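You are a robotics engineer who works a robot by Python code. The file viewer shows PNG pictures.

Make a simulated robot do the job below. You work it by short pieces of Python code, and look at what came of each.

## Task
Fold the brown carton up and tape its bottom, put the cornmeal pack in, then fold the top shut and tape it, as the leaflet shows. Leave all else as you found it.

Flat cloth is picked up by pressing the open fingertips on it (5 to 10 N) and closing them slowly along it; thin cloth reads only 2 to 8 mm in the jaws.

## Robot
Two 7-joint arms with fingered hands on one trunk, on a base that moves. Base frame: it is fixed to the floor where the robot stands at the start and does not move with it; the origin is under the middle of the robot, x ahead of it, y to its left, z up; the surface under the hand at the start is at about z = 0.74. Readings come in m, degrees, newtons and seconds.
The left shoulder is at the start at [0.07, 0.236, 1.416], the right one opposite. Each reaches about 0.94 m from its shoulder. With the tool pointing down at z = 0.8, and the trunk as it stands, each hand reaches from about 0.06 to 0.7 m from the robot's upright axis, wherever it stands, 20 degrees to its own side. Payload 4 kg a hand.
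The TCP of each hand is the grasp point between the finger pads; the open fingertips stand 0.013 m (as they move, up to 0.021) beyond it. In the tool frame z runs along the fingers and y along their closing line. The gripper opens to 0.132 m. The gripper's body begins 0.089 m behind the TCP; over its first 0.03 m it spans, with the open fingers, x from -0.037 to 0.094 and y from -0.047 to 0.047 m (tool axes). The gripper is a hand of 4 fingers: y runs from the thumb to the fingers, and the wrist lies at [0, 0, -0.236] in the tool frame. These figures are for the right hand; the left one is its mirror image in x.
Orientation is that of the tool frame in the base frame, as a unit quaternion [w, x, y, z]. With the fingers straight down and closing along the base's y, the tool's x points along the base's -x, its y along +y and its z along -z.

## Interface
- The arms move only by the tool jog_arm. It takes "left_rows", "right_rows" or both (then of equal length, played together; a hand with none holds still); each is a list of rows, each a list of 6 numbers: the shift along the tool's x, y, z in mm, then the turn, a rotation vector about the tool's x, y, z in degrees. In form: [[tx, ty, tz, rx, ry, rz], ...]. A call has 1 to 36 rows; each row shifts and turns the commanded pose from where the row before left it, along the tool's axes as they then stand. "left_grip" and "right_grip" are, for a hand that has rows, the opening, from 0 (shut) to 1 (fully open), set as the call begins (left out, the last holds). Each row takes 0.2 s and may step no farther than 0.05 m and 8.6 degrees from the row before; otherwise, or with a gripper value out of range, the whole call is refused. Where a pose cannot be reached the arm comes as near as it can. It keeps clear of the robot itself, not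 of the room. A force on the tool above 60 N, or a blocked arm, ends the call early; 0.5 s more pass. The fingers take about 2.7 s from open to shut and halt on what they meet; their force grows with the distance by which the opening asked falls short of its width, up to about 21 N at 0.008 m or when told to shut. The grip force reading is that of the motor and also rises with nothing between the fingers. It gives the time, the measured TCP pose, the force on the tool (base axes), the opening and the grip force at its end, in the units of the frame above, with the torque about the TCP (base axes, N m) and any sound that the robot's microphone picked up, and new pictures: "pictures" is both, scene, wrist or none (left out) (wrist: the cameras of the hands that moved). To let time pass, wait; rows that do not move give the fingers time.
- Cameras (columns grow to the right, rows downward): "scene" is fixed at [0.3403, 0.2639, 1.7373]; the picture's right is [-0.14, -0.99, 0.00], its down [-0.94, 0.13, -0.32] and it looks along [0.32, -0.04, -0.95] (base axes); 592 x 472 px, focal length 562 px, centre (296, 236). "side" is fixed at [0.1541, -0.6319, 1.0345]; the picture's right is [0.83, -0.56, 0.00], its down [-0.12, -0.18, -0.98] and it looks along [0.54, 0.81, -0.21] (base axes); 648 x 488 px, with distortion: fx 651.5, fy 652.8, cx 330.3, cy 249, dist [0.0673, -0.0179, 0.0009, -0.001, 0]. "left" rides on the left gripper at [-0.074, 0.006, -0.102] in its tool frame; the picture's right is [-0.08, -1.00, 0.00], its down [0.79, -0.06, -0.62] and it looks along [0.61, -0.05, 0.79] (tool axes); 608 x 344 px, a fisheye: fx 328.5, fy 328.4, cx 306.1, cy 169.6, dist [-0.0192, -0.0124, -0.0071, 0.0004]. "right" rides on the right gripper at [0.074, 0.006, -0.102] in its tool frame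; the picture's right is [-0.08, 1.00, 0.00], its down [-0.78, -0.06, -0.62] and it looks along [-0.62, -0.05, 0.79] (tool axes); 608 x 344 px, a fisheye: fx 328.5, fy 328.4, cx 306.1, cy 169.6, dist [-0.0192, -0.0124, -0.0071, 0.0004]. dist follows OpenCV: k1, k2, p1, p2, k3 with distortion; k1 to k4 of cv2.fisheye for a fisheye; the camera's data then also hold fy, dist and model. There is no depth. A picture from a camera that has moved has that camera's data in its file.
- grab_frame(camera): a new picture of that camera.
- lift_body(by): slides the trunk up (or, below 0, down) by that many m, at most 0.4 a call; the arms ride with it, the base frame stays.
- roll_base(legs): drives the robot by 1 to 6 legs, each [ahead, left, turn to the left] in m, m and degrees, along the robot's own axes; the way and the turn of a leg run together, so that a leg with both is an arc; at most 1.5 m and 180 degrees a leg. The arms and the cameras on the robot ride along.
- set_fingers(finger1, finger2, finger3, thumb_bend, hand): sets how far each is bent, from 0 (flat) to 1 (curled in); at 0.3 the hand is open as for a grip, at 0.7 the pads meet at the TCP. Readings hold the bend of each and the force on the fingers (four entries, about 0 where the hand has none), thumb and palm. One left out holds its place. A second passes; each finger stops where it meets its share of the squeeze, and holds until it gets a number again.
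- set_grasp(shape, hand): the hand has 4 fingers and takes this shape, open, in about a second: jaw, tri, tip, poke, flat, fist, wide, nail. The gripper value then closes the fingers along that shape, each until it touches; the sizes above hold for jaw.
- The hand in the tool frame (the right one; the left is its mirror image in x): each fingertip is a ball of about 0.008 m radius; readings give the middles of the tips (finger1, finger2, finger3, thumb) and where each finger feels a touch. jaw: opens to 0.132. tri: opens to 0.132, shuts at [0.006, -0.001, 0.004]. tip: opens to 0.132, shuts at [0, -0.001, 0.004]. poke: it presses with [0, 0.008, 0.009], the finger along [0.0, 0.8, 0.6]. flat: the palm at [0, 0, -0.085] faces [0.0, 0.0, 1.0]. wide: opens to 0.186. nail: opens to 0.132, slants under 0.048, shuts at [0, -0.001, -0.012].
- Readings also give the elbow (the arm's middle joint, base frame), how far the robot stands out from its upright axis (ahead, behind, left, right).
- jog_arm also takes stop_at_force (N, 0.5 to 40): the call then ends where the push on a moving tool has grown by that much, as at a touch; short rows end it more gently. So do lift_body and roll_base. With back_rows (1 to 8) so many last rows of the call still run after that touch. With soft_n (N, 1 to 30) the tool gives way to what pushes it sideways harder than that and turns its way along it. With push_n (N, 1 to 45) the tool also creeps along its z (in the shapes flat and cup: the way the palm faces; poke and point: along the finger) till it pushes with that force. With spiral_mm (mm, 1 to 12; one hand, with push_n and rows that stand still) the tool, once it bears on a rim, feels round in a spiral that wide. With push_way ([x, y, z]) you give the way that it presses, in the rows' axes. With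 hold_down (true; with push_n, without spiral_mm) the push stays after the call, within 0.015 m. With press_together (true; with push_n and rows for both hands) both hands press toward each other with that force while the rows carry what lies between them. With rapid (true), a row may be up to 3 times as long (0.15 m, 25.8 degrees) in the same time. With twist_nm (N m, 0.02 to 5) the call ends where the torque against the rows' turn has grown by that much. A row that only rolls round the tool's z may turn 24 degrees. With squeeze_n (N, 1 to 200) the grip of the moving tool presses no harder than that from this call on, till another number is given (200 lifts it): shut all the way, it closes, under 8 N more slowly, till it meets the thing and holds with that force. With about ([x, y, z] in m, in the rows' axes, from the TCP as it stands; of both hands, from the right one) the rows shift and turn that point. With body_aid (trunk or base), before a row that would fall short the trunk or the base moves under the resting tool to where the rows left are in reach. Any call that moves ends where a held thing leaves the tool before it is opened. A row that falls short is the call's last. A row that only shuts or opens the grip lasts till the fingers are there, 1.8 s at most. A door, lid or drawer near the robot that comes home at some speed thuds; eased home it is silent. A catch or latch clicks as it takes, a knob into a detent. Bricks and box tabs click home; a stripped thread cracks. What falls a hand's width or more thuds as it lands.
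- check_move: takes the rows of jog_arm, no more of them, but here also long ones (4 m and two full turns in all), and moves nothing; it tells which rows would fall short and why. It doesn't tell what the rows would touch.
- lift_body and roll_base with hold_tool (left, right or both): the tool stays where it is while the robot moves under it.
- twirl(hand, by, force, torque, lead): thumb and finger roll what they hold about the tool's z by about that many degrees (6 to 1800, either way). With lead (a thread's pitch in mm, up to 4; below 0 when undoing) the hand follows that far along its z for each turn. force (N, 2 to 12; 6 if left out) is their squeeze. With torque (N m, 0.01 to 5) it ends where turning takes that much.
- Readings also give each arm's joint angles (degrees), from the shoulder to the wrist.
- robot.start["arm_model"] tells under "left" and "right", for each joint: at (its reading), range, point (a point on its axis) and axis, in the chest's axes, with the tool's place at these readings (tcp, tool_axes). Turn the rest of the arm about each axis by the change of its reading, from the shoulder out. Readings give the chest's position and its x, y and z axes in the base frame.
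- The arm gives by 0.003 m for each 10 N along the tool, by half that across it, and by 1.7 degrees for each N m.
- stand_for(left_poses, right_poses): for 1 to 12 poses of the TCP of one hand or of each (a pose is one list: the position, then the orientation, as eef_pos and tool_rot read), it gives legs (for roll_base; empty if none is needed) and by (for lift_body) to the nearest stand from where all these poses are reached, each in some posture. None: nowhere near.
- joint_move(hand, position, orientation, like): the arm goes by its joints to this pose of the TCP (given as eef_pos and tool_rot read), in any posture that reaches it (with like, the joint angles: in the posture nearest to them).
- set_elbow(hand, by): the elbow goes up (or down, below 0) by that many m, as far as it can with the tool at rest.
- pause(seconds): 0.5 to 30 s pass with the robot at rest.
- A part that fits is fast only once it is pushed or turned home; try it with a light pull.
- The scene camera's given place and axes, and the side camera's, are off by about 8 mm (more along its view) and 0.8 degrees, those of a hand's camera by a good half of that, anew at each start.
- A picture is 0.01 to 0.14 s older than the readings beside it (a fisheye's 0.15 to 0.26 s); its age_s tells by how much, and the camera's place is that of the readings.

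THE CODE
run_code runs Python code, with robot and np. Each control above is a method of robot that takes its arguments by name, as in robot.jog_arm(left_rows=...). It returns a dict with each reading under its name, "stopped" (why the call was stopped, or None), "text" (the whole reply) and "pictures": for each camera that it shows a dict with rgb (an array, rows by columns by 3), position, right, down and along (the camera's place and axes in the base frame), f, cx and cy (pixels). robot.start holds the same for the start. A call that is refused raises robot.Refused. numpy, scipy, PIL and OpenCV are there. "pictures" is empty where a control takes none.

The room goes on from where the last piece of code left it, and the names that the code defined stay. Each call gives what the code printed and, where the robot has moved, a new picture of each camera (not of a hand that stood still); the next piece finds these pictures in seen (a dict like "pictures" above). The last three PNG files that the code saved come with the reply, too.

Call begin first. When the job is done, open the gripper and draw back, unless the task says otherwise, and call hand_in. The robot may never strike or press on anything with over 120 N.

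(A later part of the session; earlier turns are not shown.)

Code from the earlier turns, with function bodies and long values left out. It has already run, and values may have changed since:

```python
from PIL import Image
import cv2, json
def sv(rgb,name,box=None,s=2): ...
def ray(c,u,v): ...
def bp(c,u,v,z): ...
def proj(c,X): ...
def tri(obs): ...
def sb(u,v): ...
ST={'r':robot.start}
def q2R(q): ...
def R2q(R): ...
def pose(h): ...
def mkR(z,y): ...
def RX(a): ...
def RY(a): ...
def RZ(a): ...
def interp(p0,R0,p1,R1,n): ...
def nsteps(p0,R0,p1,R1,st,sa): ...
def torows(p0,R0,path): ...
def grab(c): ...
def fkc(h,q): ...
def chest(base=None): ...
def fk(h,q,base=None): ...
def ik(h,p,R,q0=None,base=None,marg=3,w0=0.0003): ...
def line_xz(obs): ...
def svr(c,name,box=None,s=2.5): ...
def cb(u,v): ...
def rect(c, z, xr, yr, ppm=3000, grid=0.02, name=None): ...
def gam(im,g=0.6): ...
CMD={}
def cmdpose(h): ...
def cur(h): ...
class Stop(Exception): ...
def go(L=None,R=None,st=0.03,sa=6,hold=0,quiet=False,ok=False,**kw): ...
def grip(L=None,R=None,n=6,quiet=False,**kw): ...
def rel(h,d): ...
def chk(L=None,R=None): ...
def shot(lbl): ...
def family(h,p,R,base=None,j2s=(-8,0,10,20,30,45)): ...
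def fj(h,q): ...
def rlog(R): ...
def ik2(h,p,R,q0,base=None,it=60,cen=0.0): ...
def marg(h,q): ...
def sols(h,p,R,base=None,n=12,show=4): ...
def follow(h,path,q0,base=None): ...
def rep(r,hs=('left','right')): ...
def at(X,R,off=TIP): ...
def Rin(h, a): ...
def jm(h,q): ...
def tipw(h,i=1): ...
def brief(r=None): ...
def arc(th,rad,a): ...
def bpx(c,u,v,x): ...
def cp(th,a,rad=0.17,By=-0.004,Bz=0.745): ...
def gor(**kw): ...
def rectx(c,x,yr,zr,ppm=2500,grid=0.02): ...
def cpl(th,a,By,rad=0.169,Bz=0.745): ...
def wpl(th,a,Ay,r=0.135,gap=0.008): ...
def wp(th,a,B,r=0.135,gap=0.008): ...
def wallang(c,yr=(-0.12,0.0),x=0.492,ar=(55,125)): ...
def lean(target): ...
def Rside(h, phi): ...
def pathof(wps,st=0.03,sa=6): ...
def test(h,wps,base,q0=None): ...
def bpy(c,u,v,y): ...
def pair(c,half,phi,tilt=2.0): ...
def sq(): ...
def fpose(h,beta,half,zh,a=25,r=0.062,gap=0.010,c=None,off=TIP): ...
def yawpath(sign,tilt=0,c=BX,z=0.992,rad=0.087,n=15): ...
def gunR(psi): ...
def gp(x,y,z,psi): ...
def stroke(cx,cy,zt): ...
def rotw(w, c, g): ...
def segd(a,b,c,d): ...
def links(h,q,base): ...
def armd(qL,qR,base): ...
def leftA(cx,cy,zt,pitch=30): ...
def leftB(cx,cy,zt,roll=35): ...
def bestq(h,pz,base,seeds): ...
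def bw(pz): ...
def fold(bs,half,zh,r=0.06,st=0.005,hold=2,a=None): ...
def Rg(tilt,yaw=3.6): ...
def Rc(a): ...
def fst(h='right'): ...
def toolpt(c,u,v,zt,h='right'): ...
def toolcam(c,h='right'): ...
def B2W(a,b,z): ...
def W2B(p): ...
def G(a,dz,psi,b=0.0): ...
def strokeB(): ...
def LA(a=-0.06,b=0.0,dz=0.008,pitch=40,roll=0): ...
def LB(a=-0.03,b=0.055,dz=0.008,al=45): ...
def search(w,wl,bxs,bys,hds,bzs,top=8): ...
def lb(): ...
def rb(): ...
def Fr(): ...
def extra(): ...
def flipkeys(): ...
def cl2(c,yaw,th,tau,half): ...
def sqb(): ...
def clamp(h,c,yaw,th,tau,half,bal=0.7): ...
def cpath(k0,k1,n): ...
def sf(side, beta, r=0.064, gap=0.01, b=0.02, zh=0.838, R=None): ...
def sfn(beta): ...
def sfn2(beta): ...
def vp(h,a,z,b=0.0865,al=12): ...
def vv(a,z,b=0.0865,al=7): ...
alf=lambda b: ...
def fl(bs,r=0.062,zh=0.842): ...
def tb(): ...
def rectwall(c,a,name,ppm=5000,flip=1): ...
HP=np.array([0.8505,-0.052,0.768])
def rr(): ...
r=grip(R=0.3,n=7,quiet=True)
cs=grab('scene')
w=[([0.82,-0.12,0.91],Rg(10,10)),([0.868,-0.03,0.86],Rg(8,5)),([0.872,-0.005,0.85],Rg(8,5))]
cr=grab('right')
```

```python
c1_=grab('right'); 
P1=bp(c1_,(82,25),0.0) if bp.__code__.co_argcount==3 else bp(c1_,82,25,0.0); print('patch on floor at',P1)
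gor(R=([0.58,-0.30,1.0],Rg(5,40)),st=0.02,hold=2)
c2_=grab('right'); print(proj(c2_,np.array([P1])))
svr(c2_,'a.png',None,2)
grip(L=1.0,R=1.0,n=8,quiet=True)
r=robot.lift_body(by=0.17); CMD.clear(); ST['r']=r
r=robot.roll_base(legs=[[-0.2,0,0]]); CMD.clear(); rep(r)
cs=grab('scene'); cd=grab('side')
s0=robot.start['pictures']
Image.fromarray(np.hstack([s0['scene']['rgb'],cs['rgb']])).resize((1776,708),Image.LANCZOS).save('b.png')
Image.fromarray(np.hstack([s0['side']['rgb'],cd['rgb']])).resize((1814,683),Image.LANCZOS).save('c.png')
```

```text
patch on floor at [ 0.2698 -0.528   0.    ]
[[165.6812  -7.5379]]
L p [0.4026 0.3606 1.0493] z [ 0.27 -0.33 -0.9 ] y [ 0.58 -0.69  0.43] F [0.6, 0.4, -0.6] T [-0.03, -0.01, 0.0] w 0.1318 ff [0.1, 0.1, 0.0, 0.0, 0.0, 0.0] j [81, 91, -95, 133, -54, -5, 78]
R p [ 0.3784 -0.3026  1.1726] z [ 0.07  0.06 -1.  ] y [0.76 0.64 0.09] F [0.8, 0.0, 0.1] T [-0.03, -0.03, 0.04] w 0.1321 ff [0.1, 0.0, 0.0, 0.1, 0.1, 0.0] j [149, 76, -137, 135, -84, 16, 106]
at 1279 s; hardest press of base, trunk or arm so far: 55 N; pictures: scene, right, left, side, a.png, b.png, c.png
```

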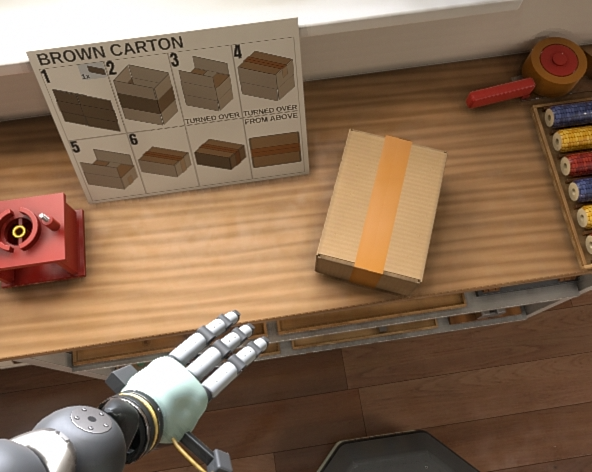

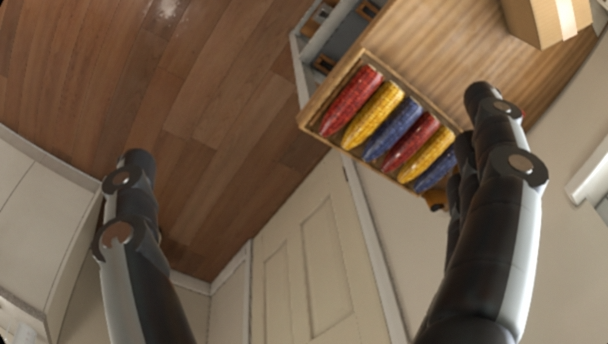

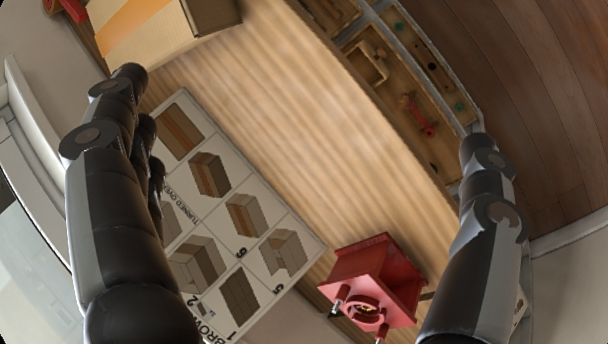

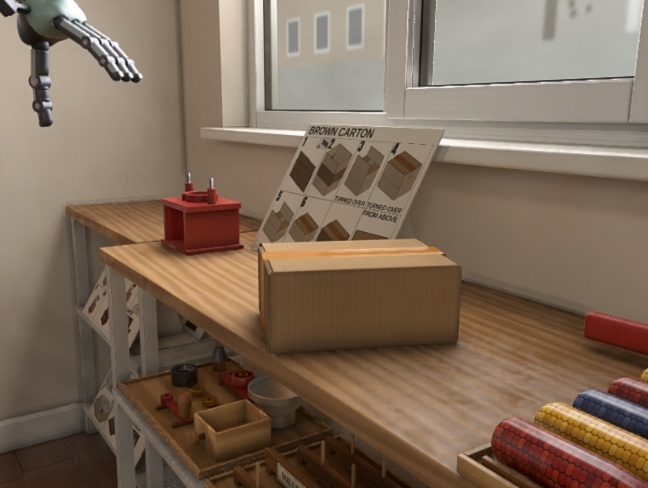

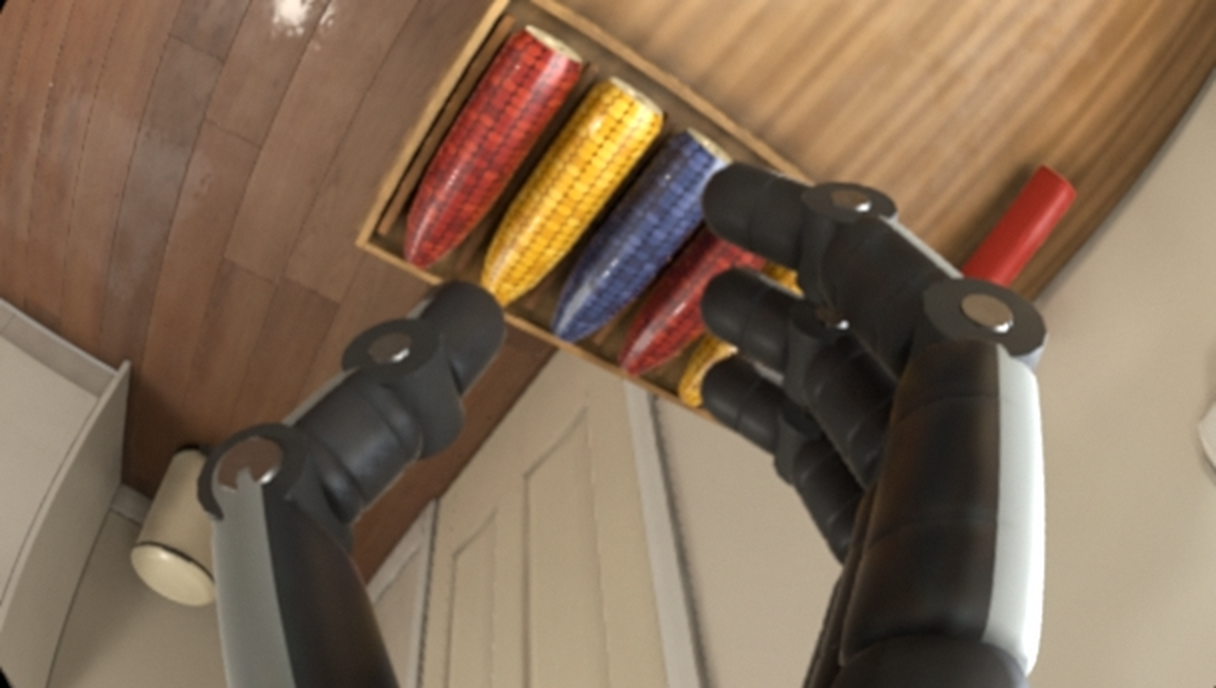

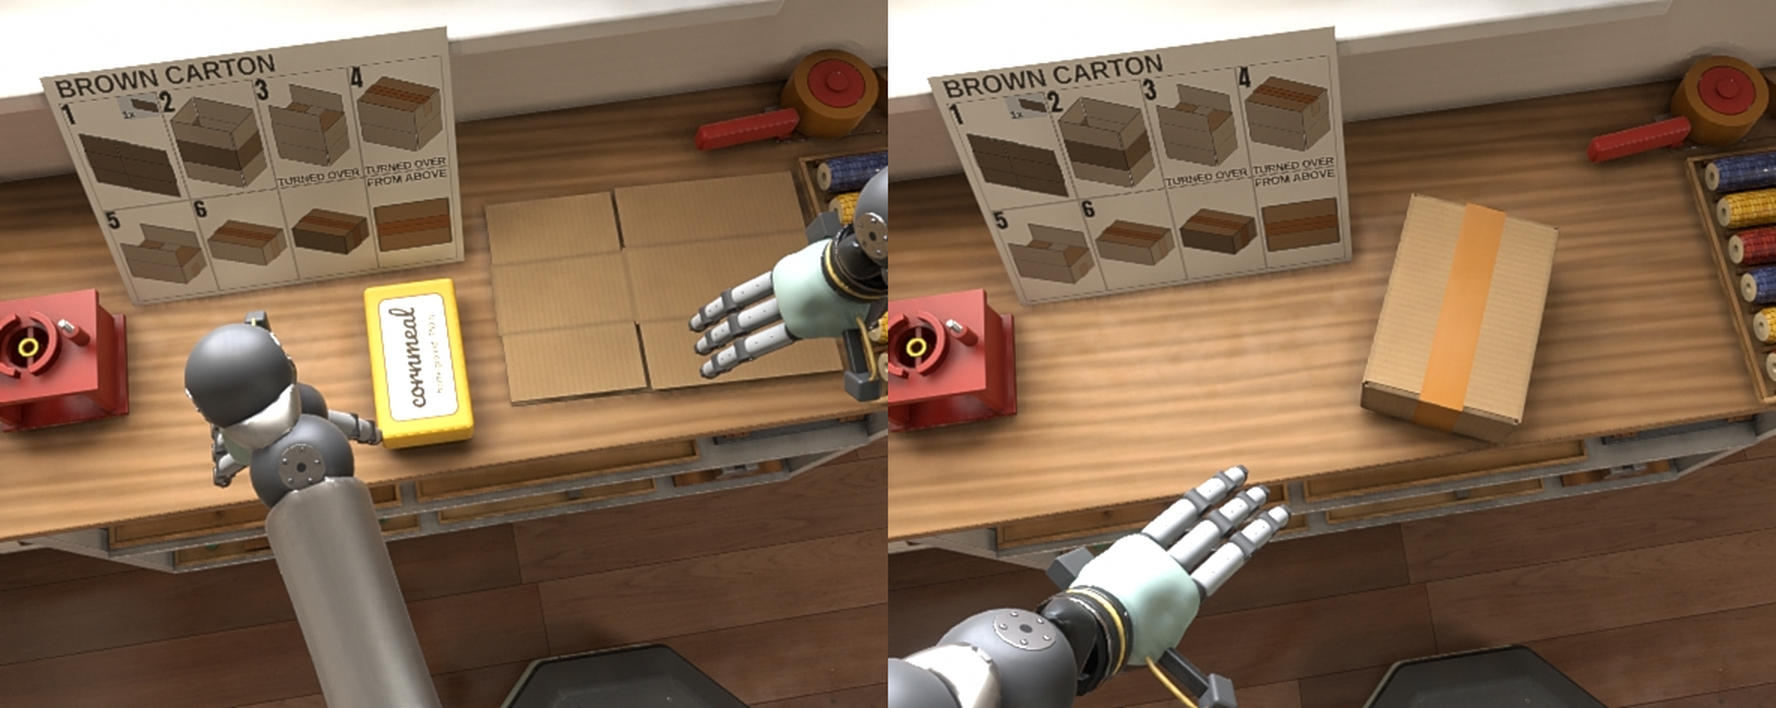

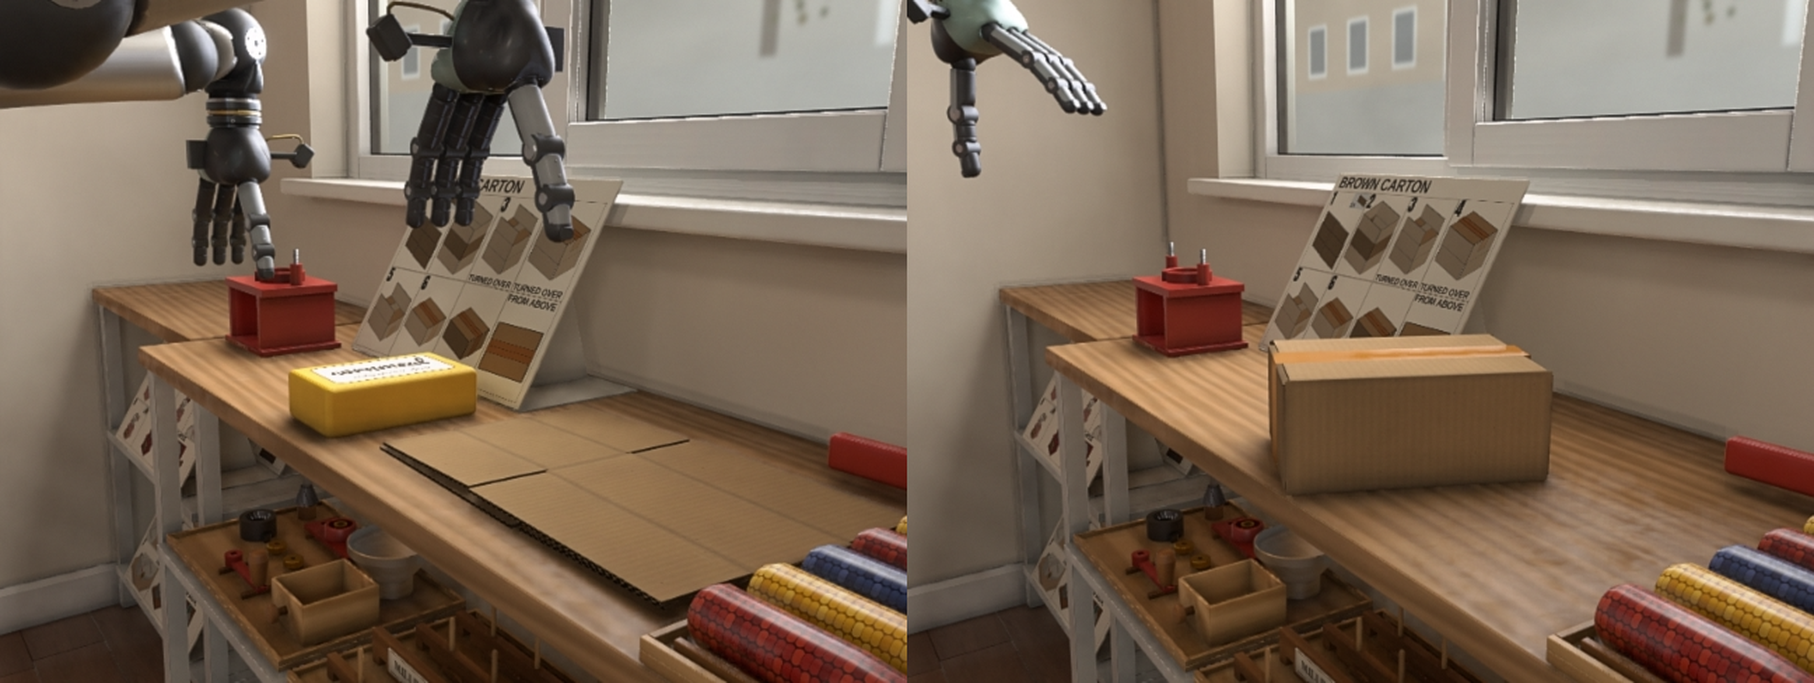

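```python
a0=grab('side')['rgb'].astype(float)
r=robot.pause(seconds=15); ST['r']=r; extra()
cd=grab('side'); print('carton region change',np.abs(cv2.blur(cd['rgb'].astype(float)-a0,(5,5)))[235:355,255:465].max())
c3=grab('right'); uv=proj(c3,np.array([P1]))[0]; print('old patch spot now at pixel',uv,'; patch now at',bp(c3,165,8,0.0),'; second view',bp(c2_,146,7,0.0))
im=c3['rgb'].copy(); cv2.circle(im,(int(uv[0]),int(uv[1])),14,(0,255,0),1); Image.fromarray(im).resize((1216,688),Image.LANCZOS).save('a.png')
svr(cd,'b.png',(230,210,490,370),4)
```

```text
carton region change 1.84
old patch spot now at pixel [221.6785   9.3784] ; patch now at [ 0.0635 -0.6299  0.    ] ; second view [ 0.2283 -0.6053 -0.    ]
at 1294 s; hardest press of base, trunk or arm so far: 55 N; pictures: scene, side, a.png, b.png
```

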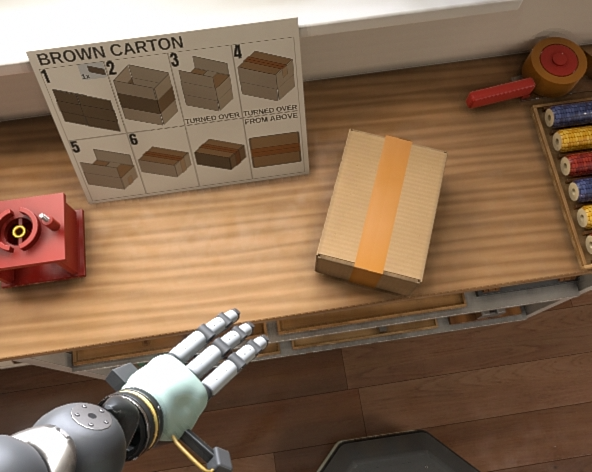

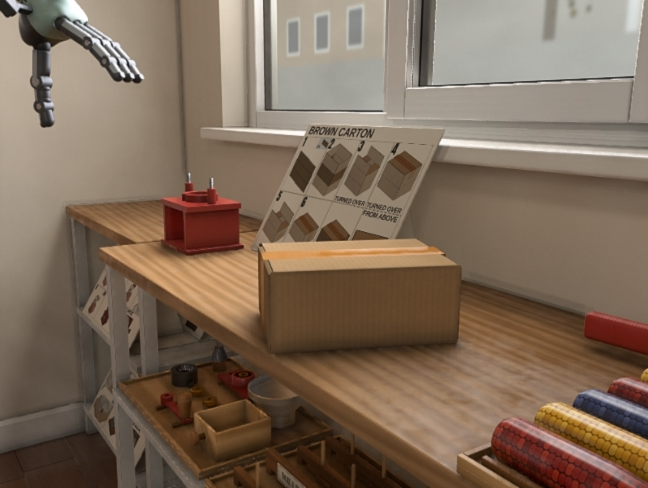

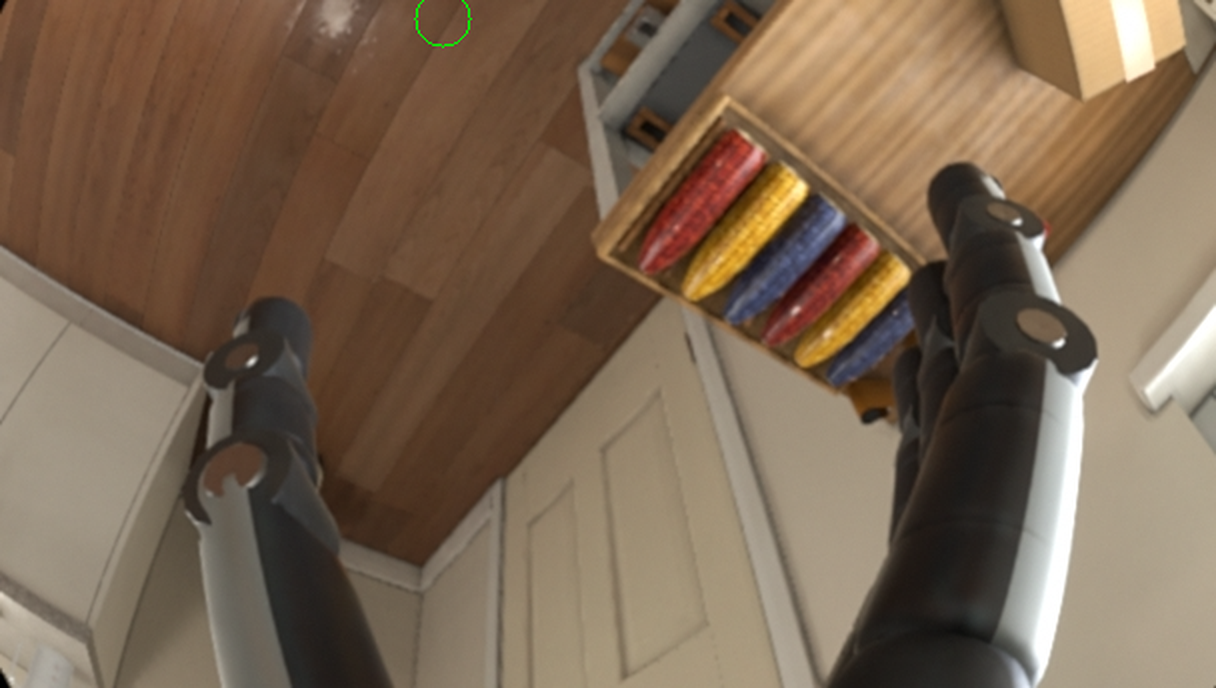

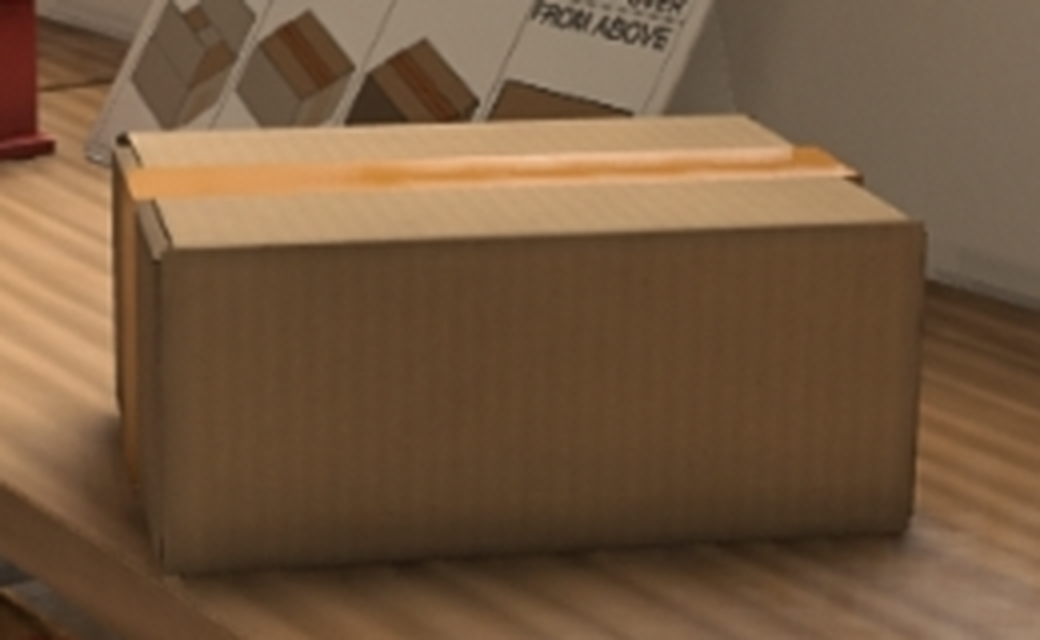

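Request:
hand_in()

```text
Handed in.
```

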